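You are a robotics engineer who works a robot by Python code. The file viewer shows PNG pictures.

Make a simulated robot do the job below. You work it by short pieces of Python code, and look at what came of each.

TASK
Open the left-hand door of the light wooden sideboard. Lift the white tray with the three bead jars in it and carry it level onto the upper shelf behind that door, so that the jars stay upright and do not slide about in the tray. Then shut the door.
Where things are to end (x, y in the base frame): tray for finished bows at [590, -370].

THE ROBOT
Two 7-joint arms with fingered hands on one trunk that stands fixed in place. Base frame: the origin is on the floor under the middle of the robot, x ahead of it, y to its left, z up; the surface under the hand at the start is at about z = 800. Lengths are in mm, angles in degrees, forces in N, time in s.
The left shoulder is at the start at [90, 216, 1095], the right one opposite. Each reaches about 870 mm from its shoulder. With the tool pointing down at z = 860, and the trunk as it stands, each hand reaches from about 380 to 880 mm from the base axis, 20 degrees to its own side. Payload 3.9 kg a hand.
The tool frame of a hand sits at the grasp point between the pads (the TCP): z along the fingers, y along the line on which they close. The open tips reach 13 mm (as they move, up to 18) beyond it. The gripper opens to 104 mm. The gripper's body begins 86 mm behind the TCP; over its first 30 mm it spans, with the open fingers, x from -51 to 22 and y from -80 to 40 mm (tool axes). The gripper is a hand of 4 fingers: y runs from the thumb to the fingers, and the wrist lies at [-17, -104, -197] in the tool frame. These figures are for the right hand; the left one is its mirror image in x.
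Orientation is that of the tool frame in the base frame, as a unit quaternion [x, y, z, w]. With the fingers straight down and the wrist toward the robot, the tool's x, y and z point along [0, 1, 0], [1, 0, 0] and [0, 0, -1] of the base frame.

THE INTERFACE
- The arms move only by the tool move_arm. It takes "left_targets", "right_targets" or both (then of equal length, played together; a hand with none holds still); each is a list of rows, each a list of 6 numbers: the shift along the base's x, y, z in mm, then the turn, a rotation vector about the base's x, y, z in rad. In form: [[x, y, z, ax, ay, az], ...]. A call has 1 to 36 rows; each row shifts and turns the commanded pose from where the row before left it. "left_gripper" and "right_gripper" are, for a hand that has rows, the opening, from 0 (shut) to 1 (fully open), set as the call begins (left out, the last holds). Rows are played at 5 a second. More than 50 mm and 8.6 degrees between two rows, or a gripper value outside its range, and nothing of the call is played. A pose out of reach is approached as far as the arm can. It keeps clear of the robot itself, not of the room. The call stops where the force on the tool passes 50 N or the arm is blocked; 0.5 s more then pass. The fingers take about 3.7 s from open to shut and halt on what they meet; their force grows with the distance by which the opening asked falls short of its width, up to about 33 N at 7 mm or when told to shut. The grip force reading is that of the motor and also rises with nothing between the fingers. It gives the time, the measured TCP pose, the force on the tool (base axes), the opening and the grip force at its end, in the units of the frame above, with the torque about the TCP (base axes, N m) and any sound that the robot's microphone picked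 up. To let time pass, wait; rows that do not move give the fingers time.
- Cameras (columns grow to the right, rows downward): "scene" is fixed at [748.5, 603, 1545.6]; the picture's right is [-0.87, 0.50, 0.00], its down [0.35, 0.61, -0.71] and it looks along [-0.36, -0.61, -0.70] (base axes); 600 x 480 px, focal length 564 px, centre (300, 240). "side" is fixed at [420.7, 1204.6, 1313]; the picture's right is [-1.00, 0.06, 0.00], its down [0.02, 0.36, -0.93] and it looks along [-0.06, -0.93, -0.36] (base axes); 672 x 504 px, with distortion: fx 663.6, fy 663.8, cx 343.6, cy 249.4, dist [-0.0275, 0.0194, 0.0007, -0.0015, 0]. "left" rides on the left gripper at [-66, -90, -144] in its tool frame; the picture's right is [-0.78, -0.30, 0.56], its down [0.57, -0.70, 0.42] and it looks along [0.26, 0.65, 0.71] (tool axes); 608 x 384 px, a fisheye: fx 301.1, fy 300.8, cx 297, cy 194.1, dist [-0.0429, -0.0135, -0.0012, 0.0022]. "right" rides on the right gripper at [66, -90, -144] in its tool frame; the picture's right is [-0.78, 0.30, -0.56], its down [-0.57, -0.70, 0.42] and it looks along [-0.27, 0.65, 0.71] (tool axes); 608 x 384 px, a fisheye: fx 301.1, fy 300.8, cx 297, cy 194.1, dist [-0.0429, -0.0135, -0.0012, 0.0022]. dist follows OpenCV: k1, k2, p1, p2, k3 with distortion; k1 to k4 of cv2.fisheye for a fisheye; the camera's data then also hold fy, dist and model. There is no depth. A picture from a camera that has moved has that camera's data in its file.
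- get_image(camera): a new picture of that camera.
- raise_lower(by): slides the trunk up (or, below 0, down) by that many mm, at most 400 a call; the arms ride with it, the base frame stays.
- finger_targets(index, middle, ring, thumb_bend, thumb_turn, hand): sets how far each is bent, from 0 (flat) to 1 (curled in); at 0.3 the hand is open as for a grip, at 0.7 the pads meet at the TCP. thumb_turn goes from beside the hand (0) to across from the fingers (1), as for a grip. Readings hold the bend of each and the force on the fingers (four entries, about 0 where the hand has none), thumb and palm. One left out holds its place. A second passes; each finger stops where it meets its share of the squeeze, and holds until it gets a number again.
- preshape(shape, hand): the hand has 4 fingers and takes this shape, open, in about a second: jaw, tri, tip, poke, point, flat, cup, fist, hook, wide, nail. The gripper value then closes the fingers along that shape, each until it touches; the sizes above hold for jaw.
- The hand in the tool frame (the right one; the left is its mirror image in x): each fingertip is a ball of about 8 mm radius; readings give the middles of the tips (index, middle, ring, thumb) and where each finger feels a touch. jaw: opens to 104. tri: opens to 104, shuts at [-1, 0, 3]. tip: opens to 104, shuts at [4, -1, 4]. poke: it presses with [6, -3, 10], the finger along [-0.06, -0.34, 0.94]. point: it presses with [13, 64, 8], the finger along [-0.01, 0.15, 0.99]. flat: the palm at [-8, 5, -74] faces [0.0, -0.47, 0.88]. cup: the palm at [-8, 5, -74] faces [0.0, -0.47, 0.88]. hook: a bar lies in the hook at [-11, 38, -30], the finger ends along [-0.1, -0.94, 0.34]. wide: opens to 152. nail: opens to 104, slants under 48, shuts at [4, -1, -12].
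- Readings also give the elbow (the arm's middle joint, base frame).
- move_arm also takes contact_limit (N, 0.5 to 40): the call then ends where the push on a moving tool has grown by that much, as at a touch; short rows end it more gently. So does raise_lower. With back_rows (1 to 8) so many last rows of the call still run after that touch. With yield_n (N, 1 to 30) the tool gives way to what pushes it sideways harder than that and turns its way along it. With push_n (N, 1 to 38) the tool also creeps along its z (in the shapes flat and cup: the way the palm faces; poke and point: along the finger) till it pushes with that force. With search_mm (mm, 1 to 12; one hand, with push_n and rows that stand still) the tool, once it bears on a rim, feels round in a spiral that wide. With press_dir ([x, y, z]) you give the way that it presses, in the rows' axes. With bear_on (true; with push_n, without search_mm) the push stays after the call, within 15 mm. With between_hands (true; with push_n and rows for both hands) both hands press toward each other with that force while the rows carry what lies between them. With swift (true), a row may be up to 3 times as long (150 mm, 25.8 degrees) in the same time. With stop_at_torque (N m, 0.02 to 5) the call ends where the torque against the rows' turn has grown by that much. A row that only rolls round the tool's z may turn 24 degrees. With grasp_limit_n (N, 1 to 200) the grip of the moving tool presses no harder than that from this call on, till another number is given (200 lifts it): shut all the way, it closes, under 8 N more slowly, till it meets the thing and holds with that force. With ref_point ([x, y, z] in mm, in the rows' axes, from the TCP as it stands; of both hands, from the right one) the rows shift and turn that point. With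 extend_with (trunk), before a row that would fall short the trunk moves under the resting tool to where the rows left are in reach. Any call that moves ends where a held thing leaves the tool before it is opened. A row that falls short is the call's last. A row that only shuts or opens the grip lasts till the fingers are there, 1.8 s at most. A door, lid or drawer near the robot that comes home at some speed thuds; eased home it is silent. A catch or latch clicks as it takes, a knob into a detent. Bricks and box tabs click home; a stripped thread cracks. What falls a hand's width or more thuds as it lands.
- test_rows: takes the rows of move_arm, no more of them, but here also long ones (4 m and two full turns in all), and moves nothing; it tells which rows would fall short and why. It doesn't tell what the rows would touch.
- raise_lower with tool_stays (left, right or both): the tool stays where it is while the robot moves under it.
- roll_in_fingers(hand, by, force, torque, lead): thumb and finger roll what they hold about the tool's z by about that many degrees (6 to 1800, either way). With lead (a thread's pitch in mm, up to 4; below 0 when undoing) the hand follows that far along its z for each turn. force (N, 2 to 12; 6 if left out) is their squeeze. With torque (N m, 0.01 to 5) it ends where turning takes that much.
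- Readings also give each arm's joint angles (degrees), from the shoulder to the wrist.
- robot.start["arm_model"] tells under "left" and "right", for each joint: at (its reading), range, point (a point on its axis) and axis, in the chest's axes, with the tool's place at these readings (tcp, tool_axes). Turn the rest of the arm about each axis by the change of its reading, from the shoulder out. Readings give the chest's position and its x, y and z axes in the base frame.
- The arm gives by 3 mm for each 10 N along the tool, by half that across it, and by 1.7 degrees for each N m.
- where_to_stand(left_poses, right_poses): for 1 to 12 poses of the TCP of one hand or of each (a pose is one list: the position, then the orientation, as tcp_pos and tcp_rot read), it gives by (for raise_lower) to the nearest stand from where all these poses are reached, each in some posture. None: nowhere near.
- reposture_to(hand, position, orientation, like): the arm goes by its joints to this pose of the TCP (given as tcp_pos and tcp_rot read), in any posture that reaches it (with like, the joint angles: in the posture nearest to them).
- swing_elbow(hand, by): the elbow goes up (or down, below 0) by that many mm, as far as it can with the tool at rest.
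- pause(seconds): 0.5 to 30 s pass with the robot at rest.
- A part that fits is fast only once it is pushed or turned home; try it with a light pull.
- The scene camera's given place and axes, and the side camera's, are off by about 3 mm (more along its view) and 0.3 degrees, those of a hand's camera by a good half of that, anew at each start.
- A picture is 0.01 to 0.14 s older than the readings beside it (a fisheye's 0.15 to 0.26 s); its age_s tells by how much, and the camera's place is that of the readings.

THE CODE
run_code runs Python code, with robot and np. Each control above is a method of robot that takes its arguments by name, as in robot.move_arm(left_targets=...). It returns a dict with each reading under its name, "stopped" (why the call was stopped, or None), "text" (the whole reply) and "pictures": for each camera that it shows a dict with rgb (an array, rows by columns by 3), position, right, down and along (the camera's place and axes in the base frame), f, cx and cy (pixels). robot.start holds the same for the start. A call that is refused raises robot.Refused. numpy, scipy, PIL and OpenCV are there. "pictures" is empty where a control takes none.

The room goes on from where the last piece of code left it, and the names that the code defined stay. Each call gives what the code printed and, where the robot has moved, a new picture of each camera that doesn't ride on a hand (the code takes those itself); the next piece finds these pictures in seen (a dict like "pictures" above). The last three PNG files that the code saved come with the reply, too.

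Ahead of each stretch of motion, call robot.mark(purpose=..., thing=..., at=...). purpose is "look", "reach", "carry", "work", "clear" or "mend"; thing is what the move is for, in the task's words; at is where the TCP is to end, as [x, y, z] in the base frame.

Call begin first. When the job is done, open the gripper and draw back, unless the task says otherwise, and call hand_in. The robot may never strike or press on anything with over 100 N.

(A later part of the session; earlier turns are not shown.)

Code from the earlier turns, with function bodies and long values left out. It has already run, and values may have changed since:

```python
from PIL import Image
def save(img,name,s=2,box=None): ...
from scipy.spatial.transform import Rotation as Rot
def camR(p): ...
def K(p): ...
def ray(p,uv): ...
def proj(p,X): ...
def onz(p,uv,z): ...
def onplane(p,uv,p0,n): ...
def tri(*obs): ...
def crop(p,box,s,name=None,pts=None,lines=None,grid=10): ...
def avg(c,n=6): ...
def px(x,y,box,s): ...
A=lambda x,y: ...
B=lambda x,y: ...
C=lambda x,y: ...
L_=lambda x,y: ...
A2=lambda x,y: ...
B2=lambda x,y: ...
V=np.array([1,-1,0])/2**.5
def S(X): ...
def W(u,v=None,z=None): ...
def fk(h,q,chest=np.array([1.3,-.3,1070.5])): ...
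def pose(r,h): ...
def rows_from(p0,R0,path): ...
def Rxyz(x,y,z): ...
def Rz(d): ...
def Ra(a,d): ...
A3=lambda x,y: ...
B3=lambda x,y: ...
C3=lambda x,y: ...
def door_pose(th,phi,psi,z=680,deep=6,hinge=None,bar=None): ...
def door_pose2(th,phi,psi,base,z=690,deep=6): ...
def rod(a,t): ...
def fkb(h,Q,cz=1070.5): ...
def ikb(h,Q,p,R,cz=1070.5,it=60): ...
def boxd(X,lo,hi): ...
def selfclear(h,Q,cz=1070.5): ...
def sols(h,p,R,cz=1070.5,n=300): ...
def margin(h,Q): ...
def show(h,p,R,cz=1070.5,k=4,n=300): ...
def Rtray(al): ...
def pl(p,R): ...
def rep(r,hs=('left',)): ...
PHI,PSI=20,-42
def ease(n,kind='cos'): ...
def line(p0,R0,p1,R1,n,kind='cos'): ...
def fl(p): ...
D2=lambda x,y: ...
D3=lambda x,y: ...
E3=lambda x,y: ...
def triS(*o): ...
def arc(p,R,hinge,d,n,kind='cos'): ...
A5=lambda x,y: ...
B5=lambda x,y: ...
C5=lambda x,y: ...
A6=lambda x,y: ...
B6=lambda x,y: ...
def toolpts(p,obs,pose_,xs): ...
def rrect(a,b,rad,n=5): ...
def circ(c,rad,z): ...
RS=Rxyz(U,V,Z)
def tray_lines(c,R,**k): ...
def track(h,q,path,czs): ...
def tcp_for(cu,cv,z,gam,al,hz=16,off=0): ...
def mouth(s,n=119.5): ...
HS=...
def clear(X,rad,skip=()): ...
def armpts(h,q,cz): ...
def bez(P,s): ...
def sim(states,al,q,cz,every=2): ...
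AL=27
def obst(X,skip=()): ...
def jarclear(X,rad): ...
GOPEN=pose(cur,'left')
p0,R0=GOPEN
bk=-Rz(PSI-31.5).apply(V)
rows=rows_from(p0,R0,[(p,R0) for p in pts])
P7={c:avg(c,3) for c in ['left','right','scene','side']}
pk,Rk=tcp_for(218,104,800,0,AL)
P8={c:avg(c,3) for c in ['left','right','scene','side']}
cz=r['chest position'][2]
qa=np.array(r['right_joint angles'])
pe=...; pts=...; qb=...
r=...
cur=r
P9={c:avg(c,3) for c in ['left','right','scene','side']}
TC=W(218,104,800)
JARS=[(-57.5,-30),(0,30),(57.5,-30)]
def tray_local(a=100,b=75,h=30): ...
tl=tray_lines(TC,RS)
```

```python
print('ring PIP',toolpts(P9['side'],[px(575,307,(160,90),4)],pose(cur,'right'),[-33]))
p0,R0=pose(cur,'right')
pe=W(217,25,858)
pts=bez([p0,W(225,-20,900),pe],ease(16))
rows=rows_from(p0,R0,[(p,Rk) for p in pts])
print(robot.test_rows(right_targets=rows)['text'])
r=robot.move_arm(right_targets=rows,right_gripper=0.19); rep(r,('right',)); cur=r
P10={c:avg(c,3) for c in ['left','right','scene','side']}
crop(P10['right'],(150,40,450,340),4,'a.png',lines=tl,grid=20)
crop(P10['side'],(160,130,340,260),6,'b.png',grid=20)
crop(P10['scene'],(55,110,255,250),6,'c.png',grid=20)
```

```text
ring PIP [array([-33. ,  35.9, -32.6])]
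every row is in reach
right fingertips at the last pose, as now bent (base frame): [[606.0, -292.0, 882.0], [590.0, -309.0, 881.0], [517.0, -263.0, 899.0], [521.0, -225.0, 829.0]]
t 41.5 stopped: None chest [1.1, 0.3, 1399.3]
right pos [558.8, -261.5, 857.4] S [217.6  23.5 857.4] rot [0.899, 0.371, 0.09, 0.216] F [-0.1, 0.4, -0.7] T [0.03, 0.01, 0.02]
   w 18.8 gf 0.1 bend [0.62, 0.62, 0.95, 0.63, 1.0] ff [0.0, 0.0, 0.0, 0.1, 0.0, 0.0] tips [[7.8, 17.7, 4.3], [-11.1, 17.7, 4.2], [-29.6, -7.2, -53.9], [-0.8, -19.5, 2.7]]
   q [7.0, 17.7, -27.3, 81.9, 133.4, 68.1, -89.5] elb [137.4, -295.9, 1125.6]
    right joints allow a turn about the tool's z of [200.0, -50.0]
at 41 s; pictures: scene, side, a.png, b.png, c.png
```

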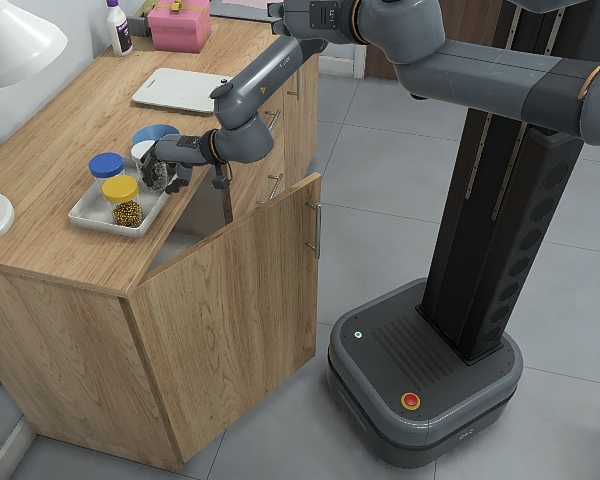

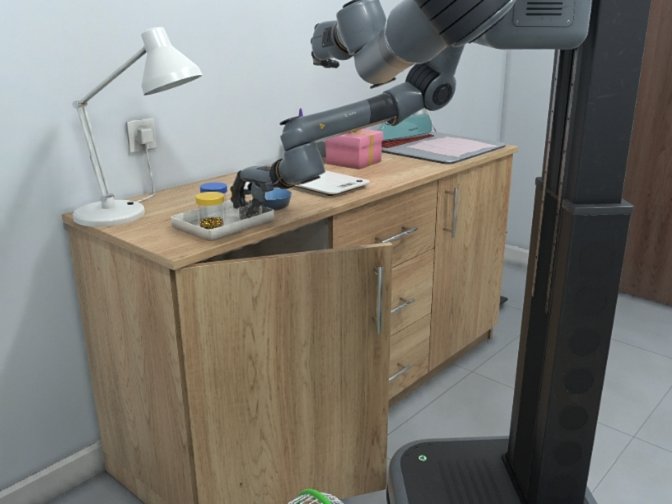

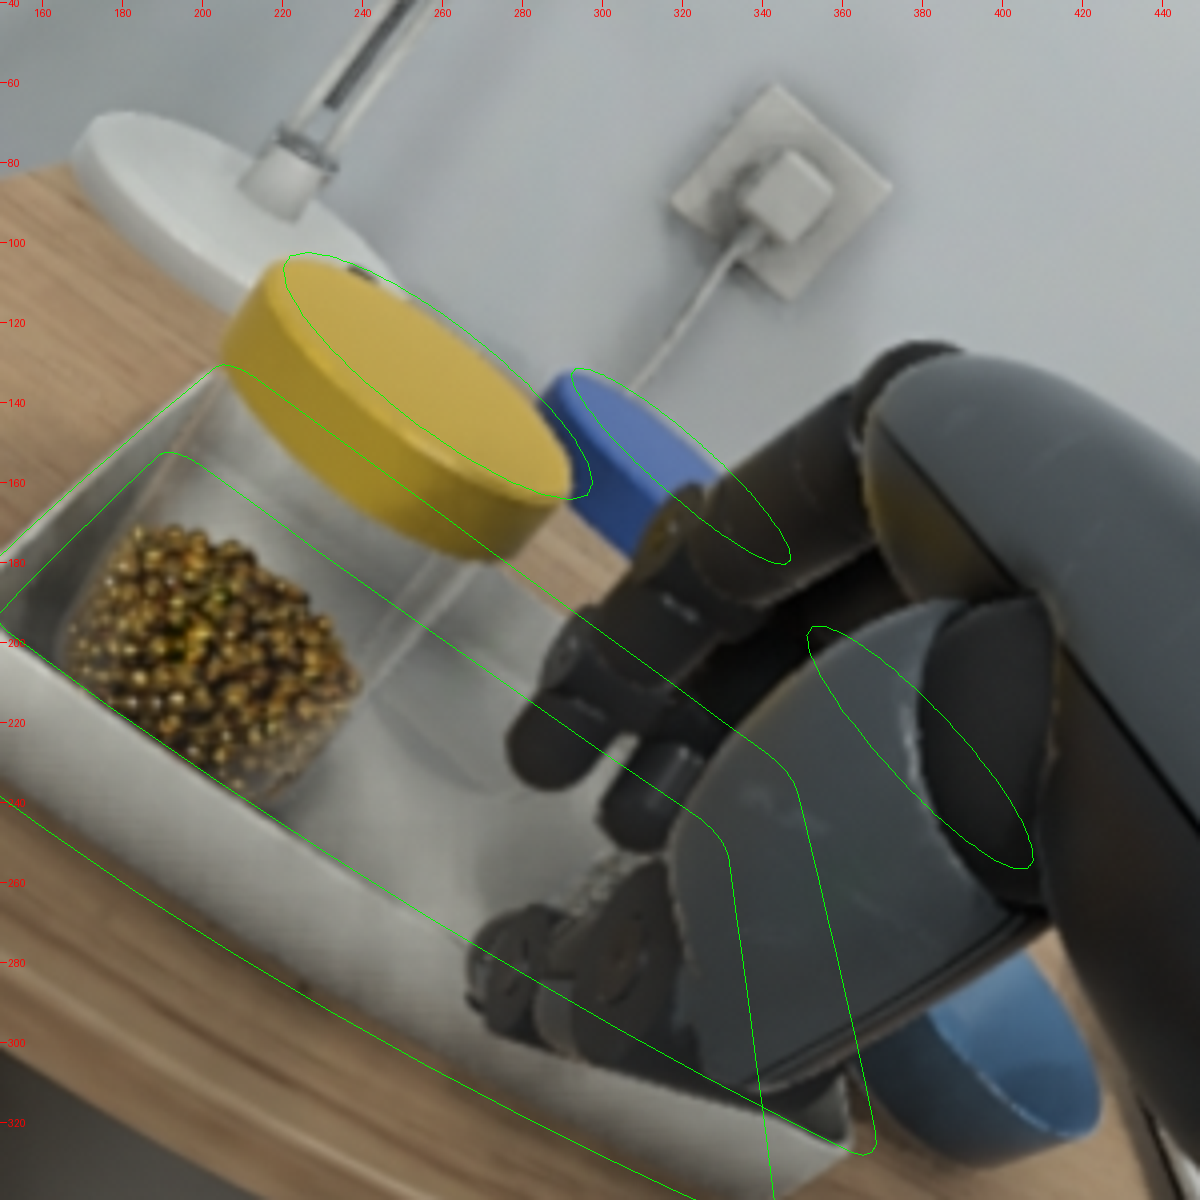

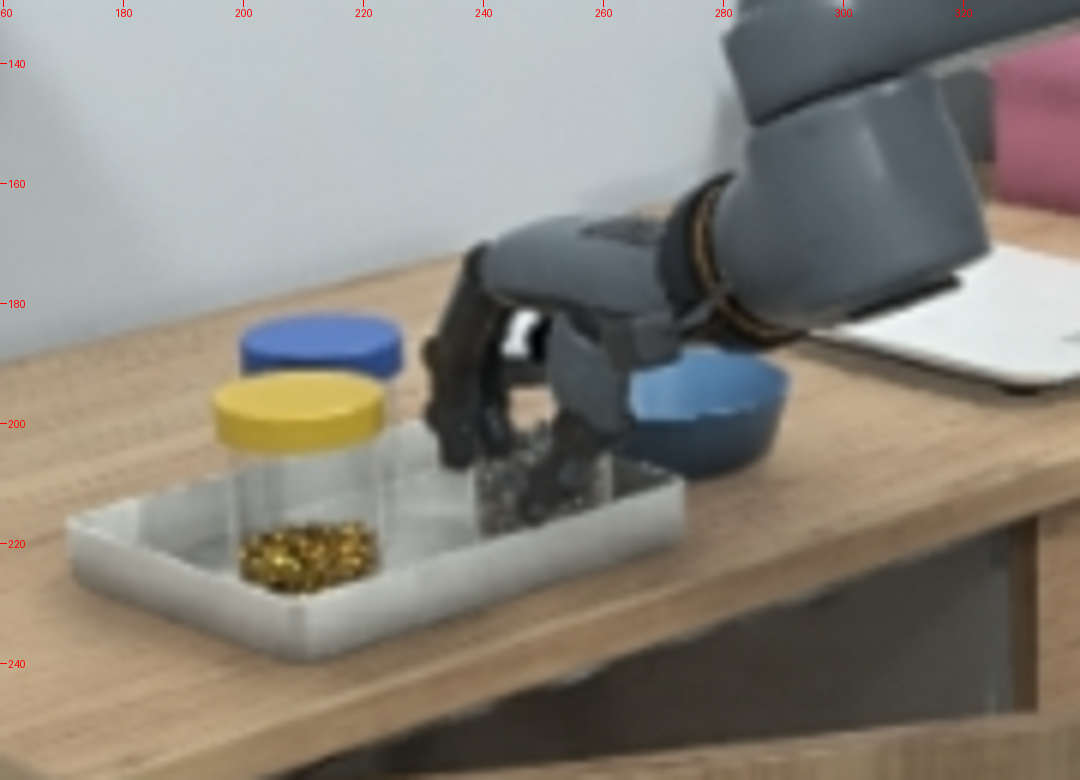

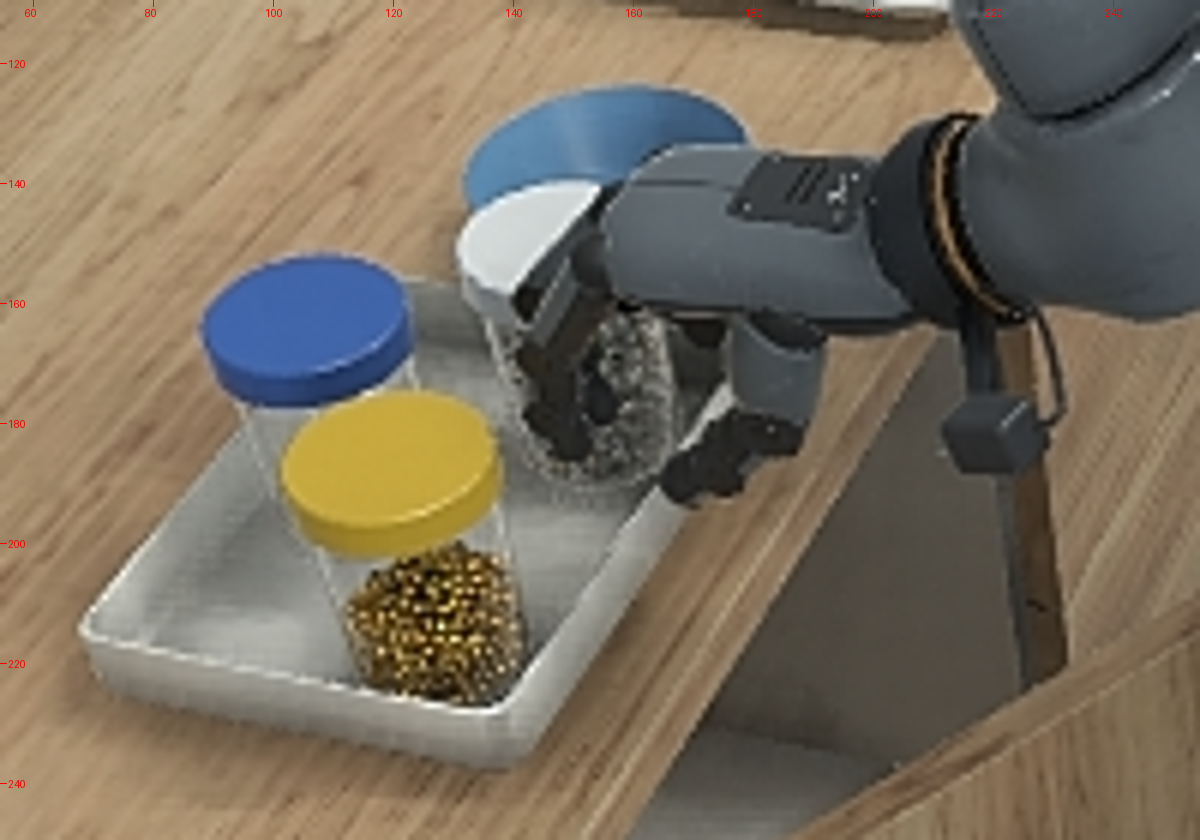

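```python
pp,RR=pose(cur,'right');tips=pp+RR.apply(cur['right_fingertips'])
pose9=(np.array([435.7,-197.0,915.4]),Rot.from_quat([0.899,0.371,0.089,0.216]))
ring=np.array([[-35,27,-78],[-33,30,-32],[-31,2,-35],[-30,-7.3,-50.1]])
t9=pose9[0]+pose9[1].apply([[11.6,59.1,3.3],[-11.1,60.3,3.6],[-30.0,-7.3,-50.1],[-0.3,-59.8,1.1]]);r9=[pose9[0]+pose9[1].apply(ring)]
im1=crop(P9['side'],(265,140,345,220),8,pts=t9,lines=r9);im2=crop(P9['scene'],(190,95,280,185),7,pts=t9,lines=r9)
im=Image.new('RGB',(1280,640));im.paste(im1,(0,0));im.paste(im2,(640,0));im.save('a.png')
crop(P10['right'],(100,80,400,360),4,'b.png',lines=tray_lines(W(215.5,104,800),RS),pts=tips,grid=20)
crop(P10['left'],(0,0,608,384),2,'c.png',lines=tl,grid=20)
```

```text
at 41 s; pictures: a.png, b.png, c.png
```

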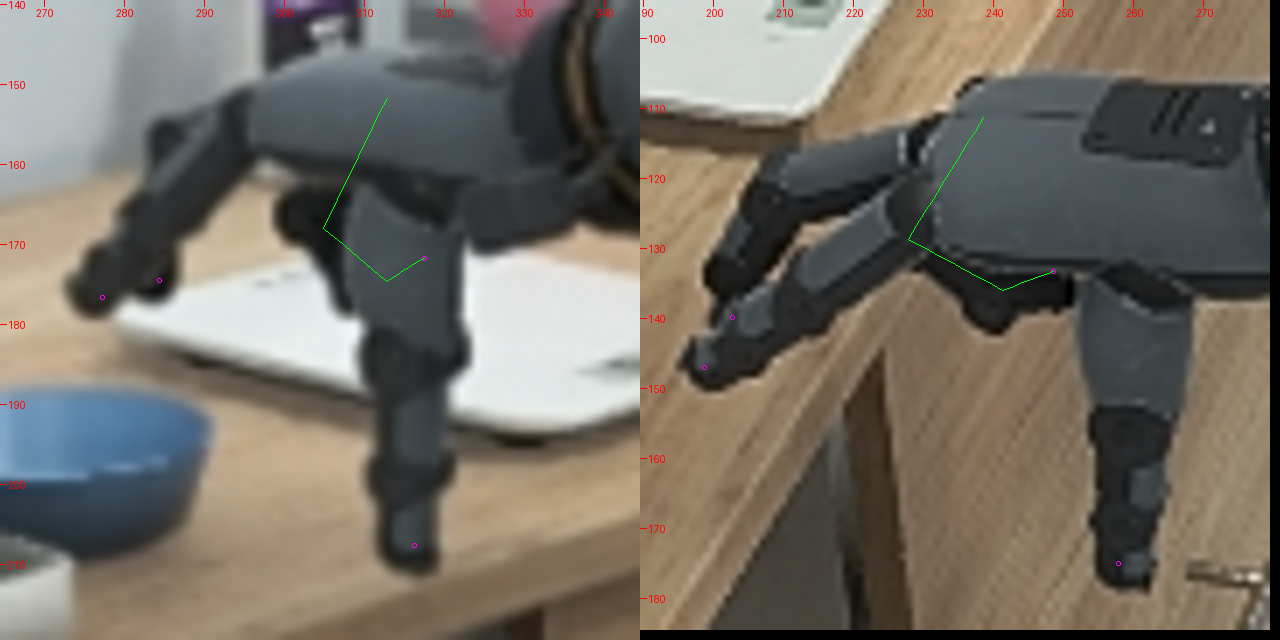

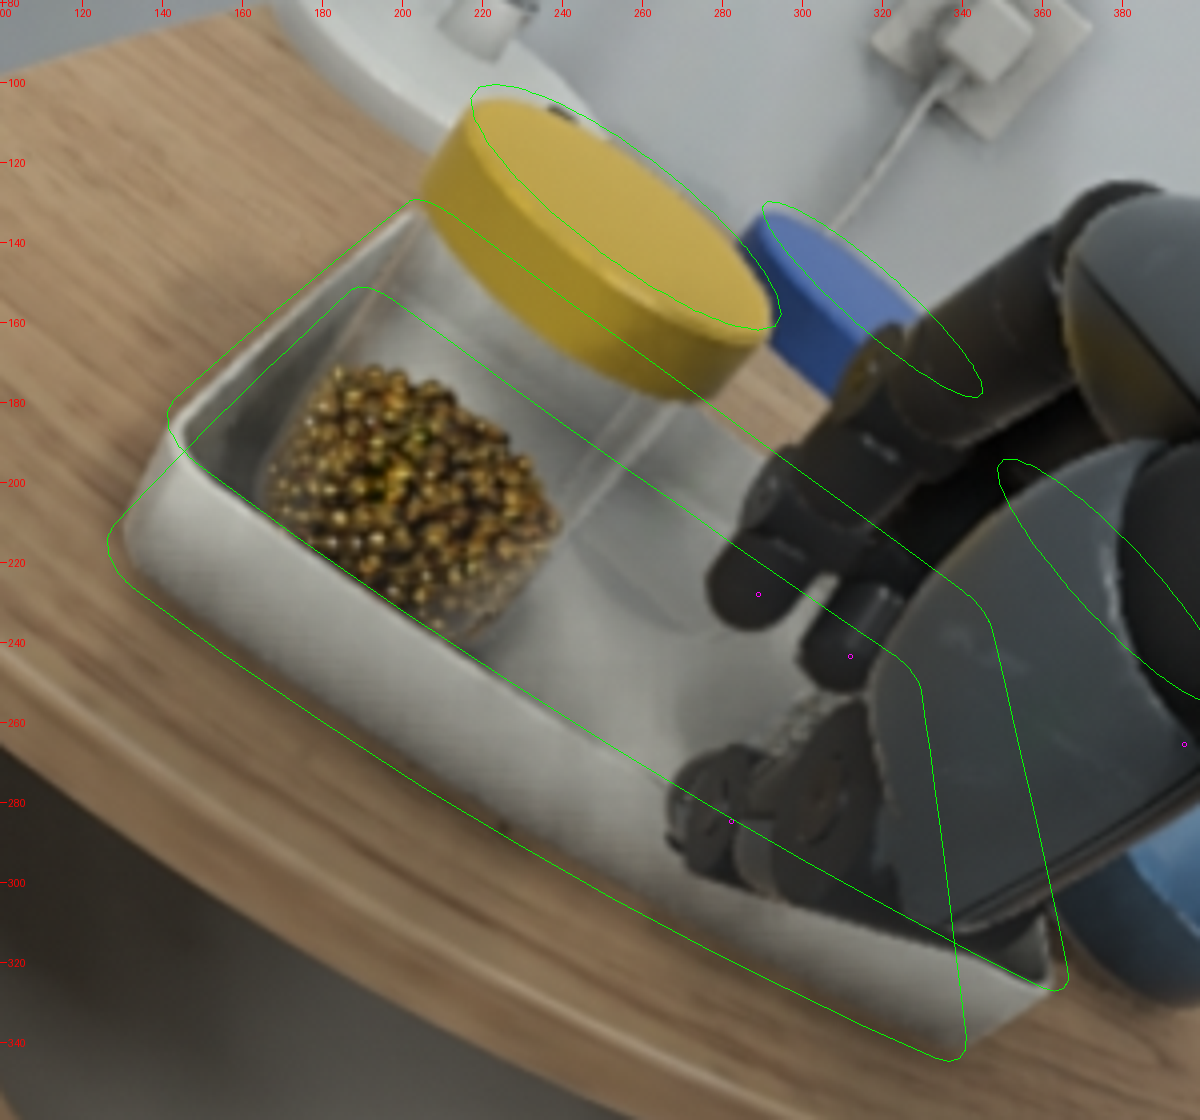

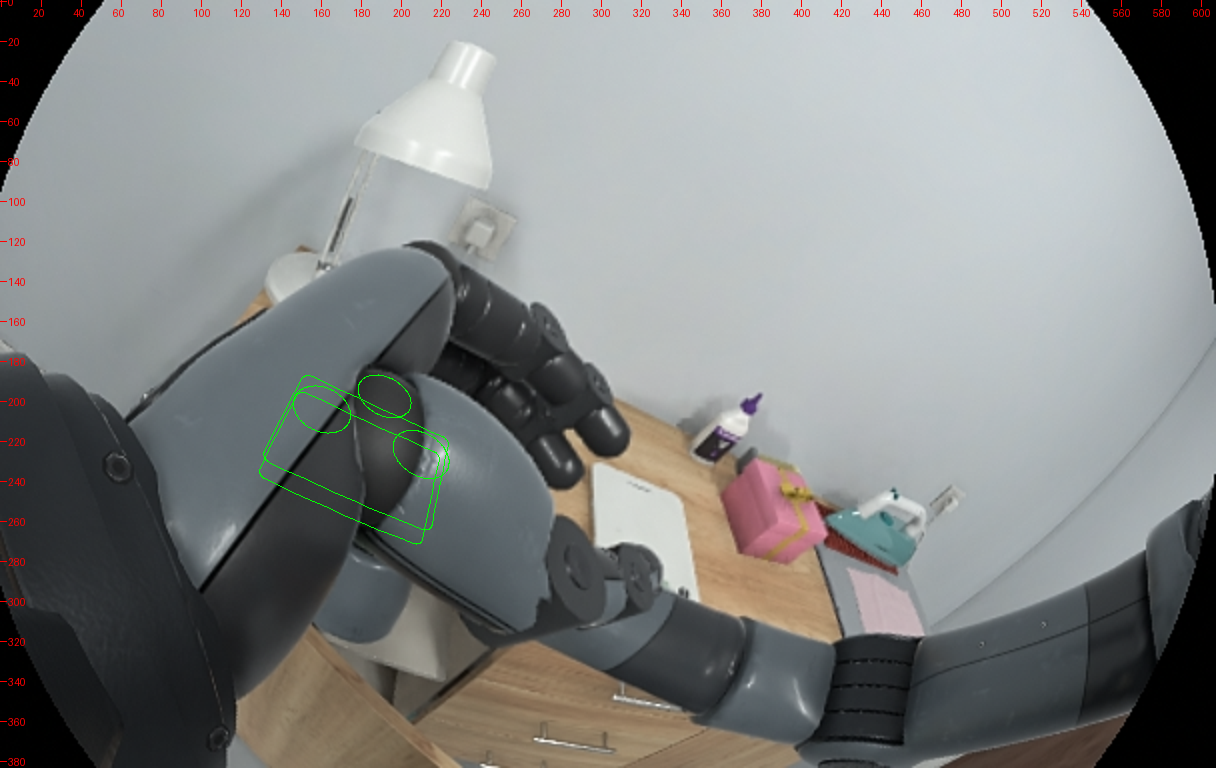

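```python
AL=30
p0,R0=pose(cur,'right')
pe=W(210,29,822);Rk=Rtray(AL)
s=ease(8);pts=bez([p0,W(209,28,850),W(209,28,835),pe],s)
rv=(Rk*R0.inv()).as_rotvec()
rows=rows_from(p0,R0,[(p,Rot.from_rotvec(rv*min(1,3*t))*R0) for p,t in zip(pts,s)])
robot.mark(purpose='reach',thing='white tray with the three bead jars',at=fl(pe))
r=robot.move_arm(right_targets=rows,right_gripper=0.135,contact_limit=4); rep(r,('right',)); cur=r
P11={c:avg(c,3) for c in ['right','scene','side']}
tl=tray_lines(W(216.5,104,800),RS)
crop(P11['right'],(130,40,430,340),4,'a.png',lines=tl,grid=20)
crop(P11['side'],(160,130,340,260),6,'b.png',grid=20)
crop(P11['scene'],(55,110,255,250),6,'c.png',grid=20)
```

```text
t 43.8 stopped: None chest [1.1, 0.3, 1399.3]
right pos [567.3, -261.5, 822.8] S [211.6  29.6 822.8] rot [0.892, 0.371, 0.098, 0.238] F [0.4, 0.2, 0.4] T [0.0, 0.01, -0.01]
   w 14.2 gf 0.0 bend [0.64, 0.65, 0.95, 0.65, 1.0] ff [0.0, 0.0, 0.1, 0.1, 0.0, 0.0] tips [[8.4, 15.3, 4.2], [-11.3, 14.8, 4.3], [-29.6, -7.2, -53.9], [-0.1, -14.9, 3.3]]
   q [11.3, 13.7, -29.1, 68.6, 126.1, 65.1, -80.6] elb [155.6, -276.7, 1124.5]
    right joints allow a turn about the tool's z of [70.0, -60.0]
at 44 s; pictures: scene, side, a.png, b.png, c.png
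```

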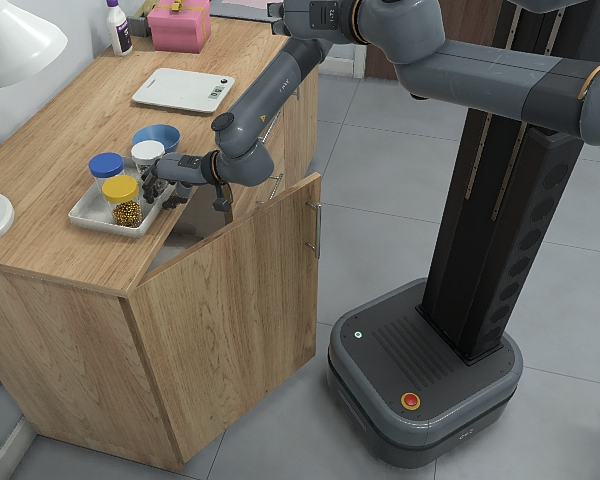

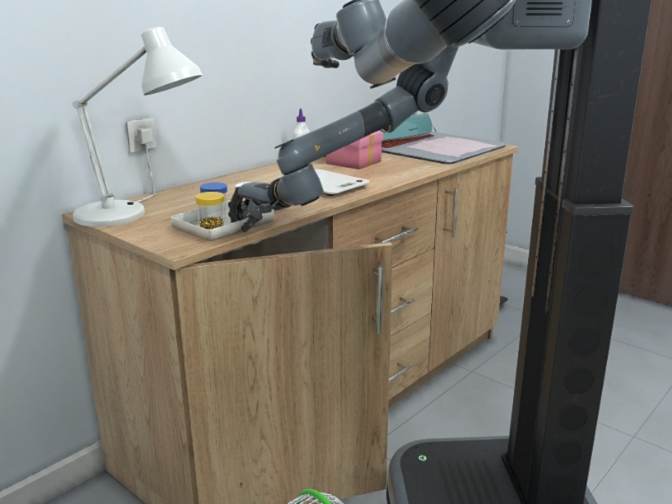

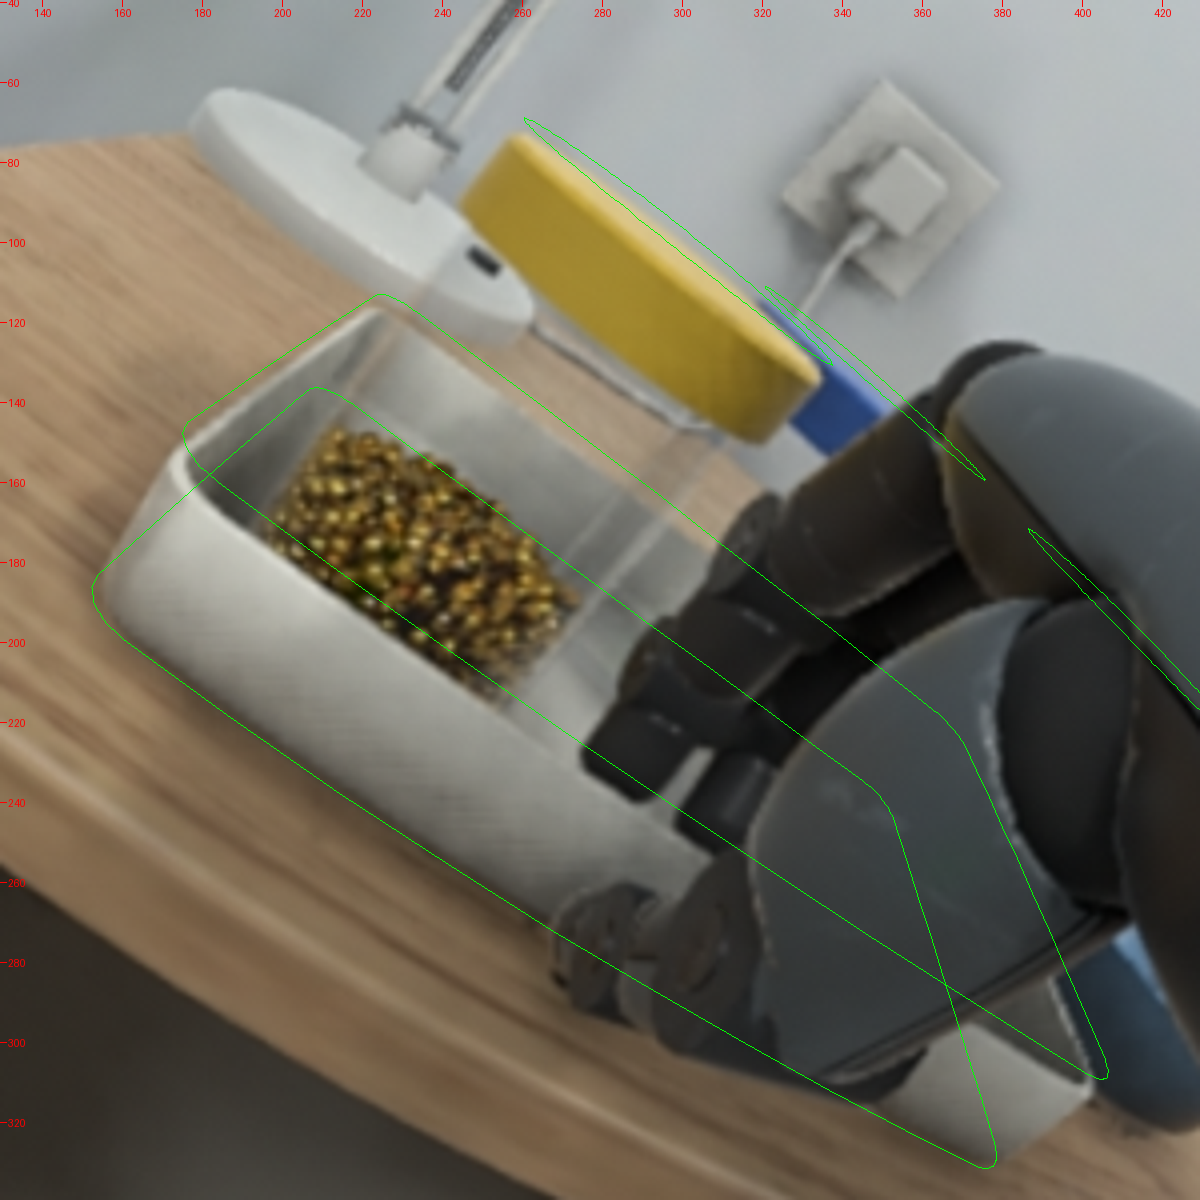

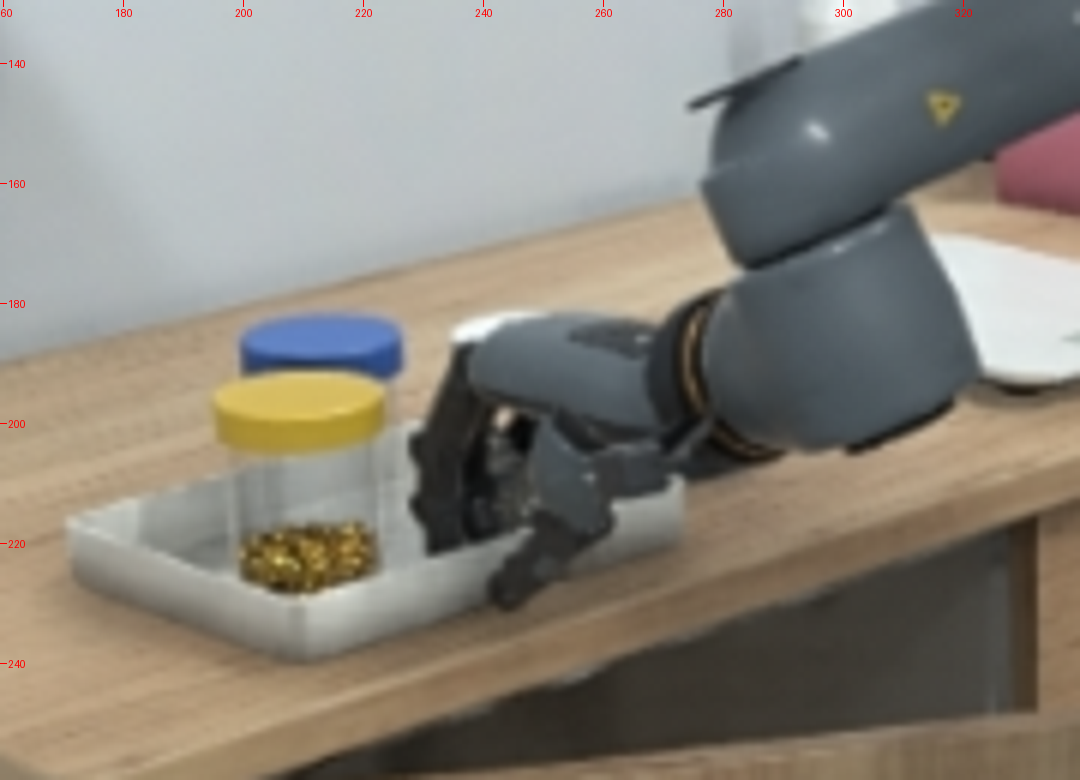

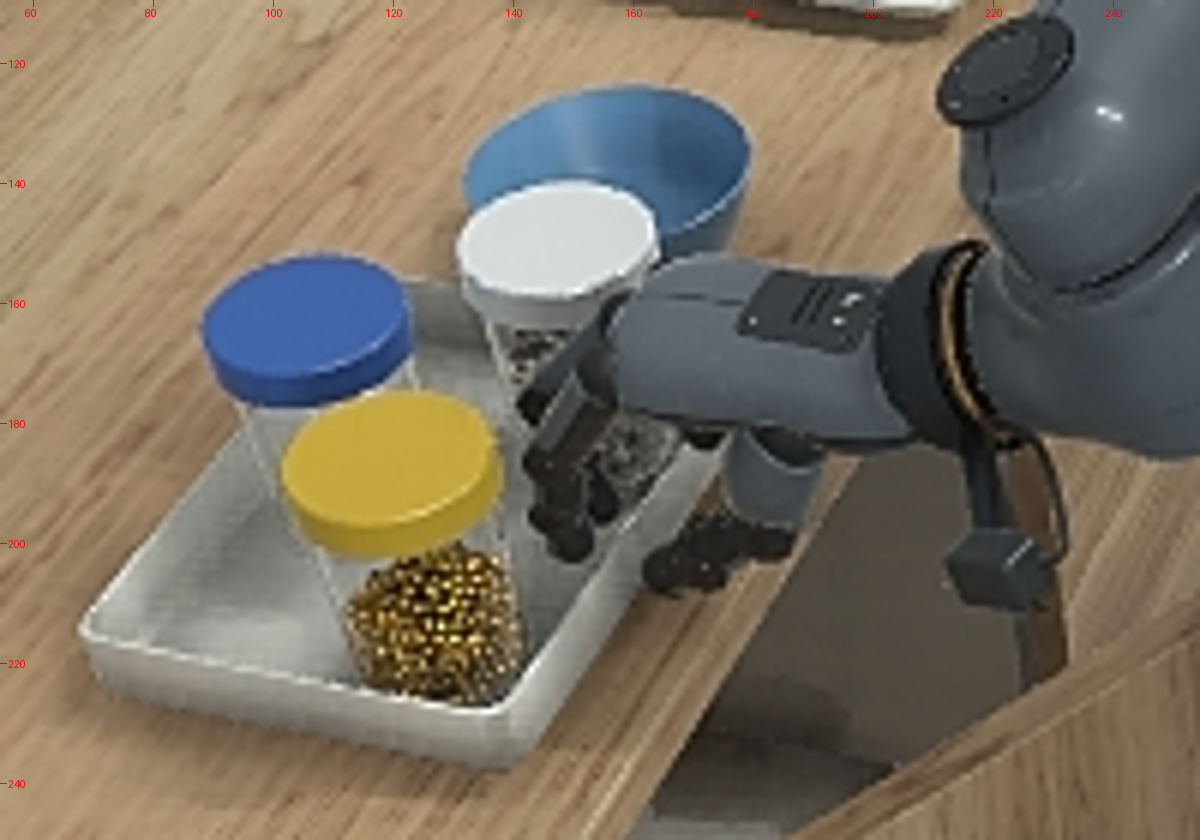

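```python
r=robot.move_arm(right_targets=[[0,0,-2.5,0,0,0],[0,0,-2.5,0,0,0]]+[[0]*6]*4,right_gripper=0.0,grasp_limit_n=12); rep(r,('right',)); cur=r
def look3(tag):
    P_={c:avg(c,3) for c in ['right','scene','side']};PP[tag]=P_;return P_
PP={}
Q_=look3('pinch')
crop(Q_['right'],(130,40,430,340),4,'a.png',lines=tl,grid=20)
crop(Q_['side'],(160,130,340,260),6,'b.png',grid=20)
crop(Q_['scene'],(55,110,255,250),6,'c.png',grid=20)
```

```text
t 45.4 stopped: None chest [1.0, 0.5, 1399.3]
right pos [568.0, -260.4, 818.6] S [210.3  29.3 818.6] rot [0.892, 0.371, 0.097, 0.238] F [-0.3, 1.0, 0.0] T [0.03, 0.05, -0.02]
   w 2.0 gf 12.0 bend [0.7, 0.7, 1.0, 0.68, 1.0] ff [7.1, 4.6, 0.0, 0.0, 11.8, 0.1] tips [[7.1, 7.0, 3.6], [-11.1, 6.7, 3.6], [-30.1, -6.5, -60.9], [0.1, -9.7, 1.9]]
   q [11.7, 13.3, -29.1, 67.3, 125.8, 64.6, -79.9] elb [155.6, -273.3, 1127.0]
    left_mean force [0.0, 0.16, 0.35]
    right_mean force [0.72, 0.39, 1.74]
    right_touch [[7.6, 3.2, -2.2], [-11.0, 2.4, 1.1], None, [-0.5, -3.5, 4.7]]
    right joints allow a turn about the tool's z of [70.0, -70.0]
at 45 s; pictures: scene, side, a.png, b.png, c.png
```

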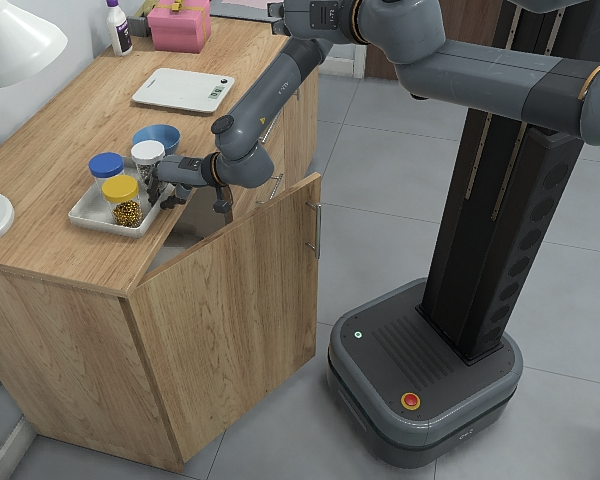

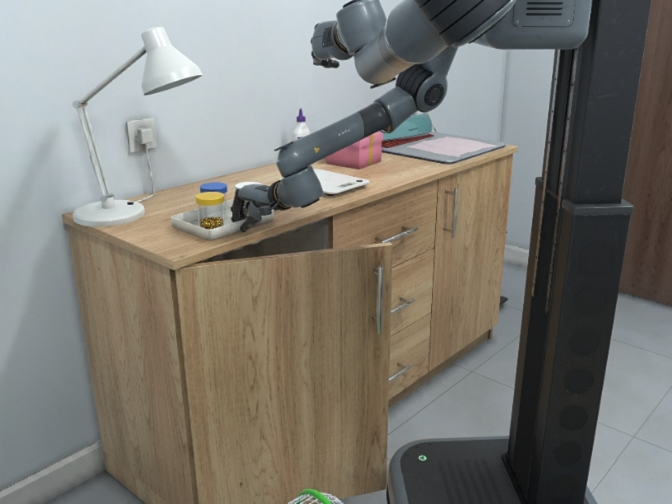

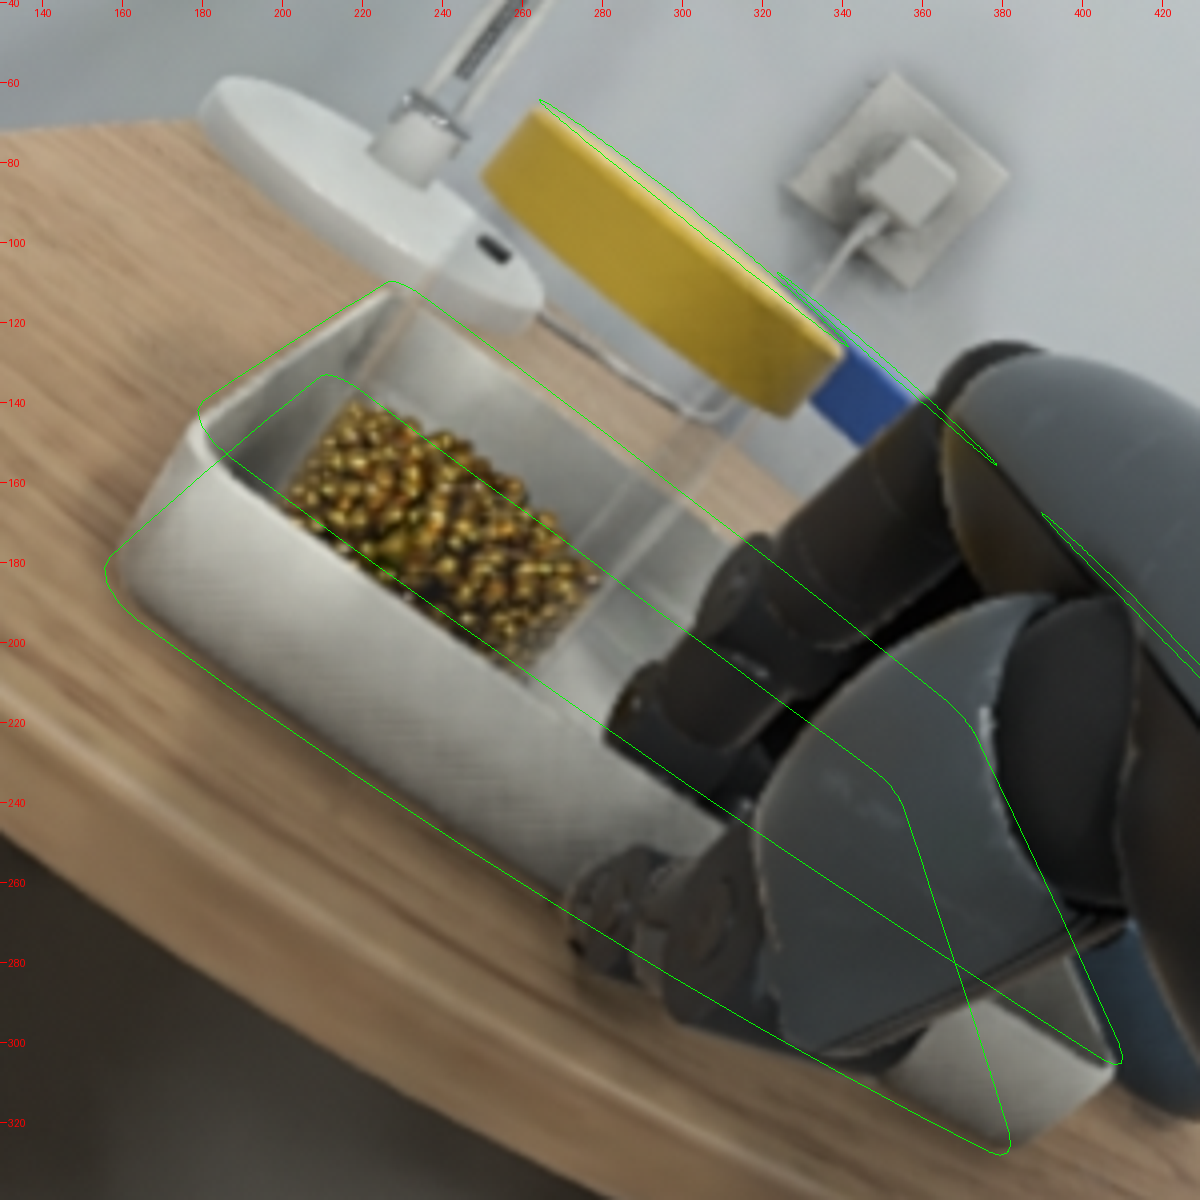

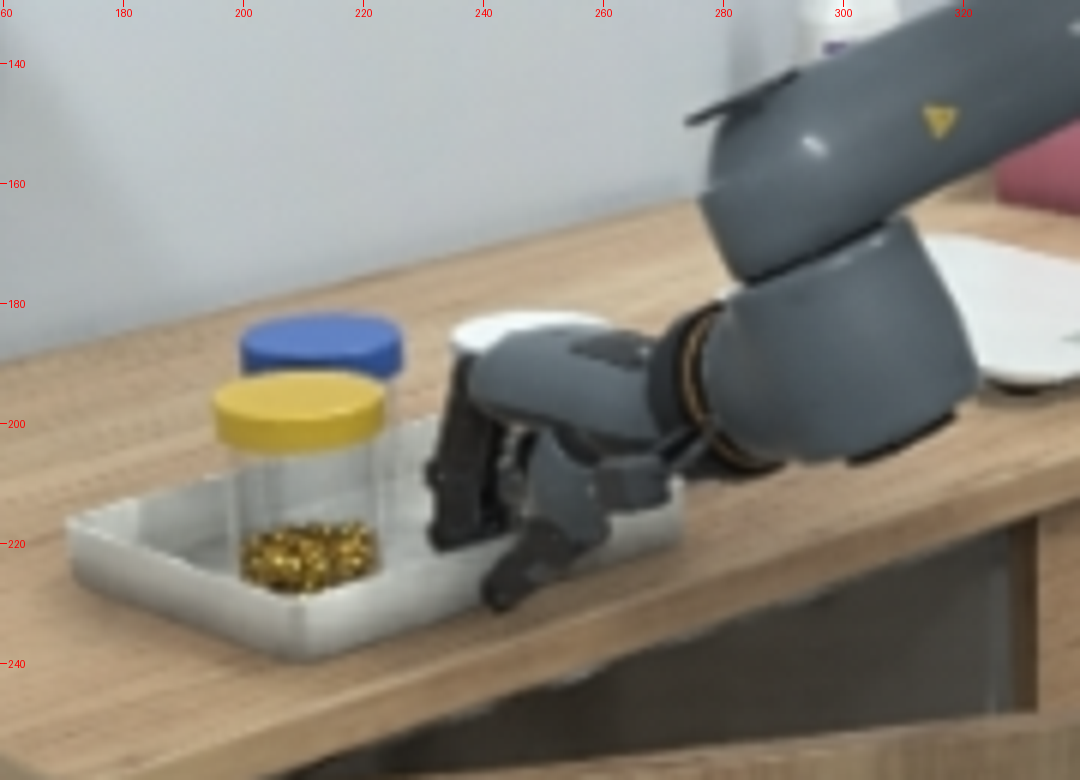

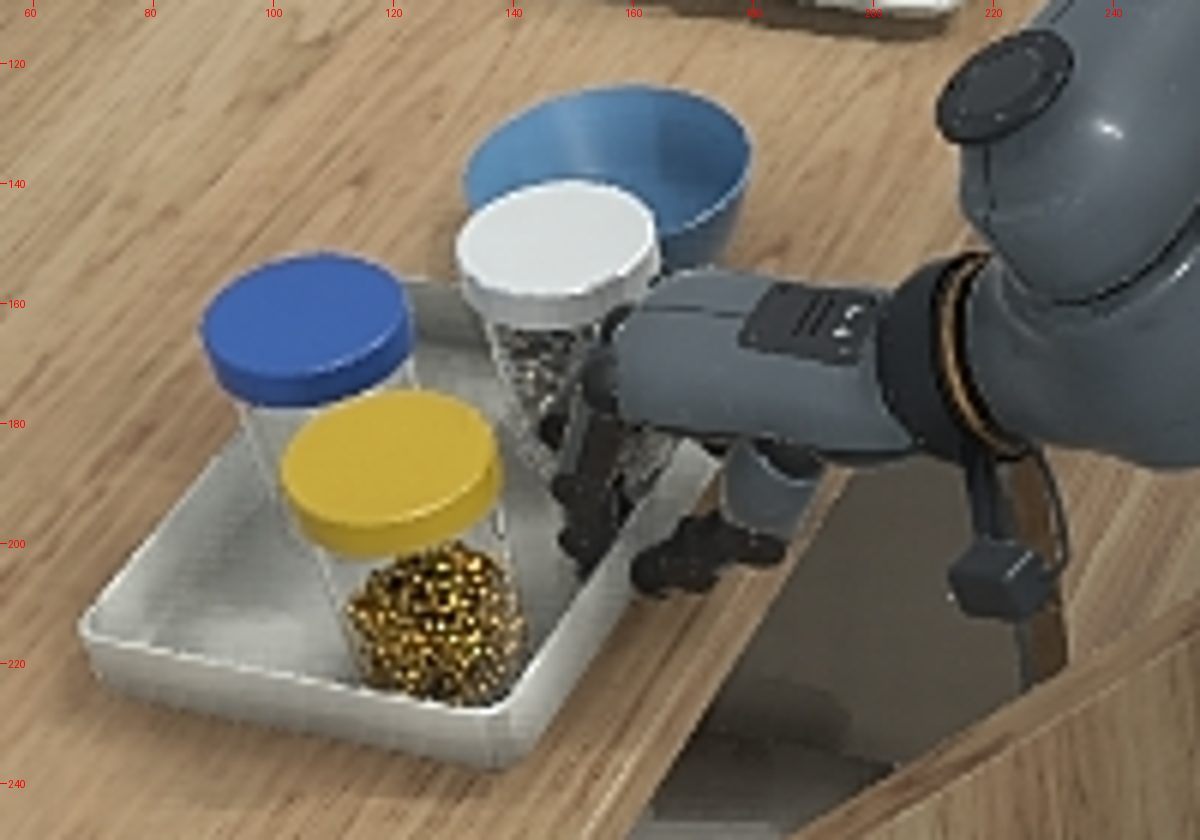

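```python
PINCH=pose(cur,'right'); TC0=W(216.5,104.5,799.5)
robot.mark(purpose='carry',thing='white tray with the three bead jars',at=fl(tcp_for(274,130,440,15,AL,hz=19)[0]))
r=robot.move_arm(right_targets=[[0,0,1,0,0,0],[0,0,2,0,0,0],[0,0,2.5,0,0,0],[0,0,1.5,0,0,0]]+[[0]*6]*3,right_gripper=0.0,grasp_limit_n=22); rep(r,('right',)); cur=r
def held(r,dR=None):
    p,R=pose(r,'right');T=R*PINCH[1].inv()
    return p+T.apply(TC0-PINCH[0]),T*RS
Q_=look3('lift1')
def views(Q_,r):
    crop(Q_['right'],(130,40,430,340),4,'a.png',lines=tray_lines(*held(r)),grid=20)
    crop(Q_['side'],(160,130,340,260),6,'b.png',grid=20)
    crop(Q_['scene'],(55,110,255,250),6,'c.png',grid=20)
views(Q_,r)
```

```text
t 46.9 stopped: None chest [1.4, 0.1, 1399.0]
right pos [567.9, -260.2, 823.5] S [210.2  29.1 823.5] rot [0.892, 0.372, 0.098, 0.236] F [0.5, 0.5, -1.7] T [0.15, 0.11, -0.01]
   w 0.3 gf 21.8 bend [0.7, 0.7, 1.0, 0.69, 1.0] ff [12.6, 8.3, 0.0, 0.0, 20.7, 0.0] tips [[6.5, 5.8, 3.5], [-11.1, 6.7, 3.6], [-30.3, -4.5, -64.1], [-0.3, -8.1, 1.7]]
   q [11.4, 14.6, -29.9, 69.6, 127.6, 65.7, -80.9] elb [156.8, -277.1, 1124.7]
    left_mean force [0.36, -0.02, 0.0]
    right_mean force [-0.25, -0.32, -2.72]
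    right_touch [[8.3, 3.5, -2.8], [-9.9, 2.2, 0.7], None, [0.0, -4.7, 4.8]]
    right joints allow a turn about the tool's z of [80.0, -60.0]
at 47 s; pictures: scene, side, a.png, b.png, c.png
```

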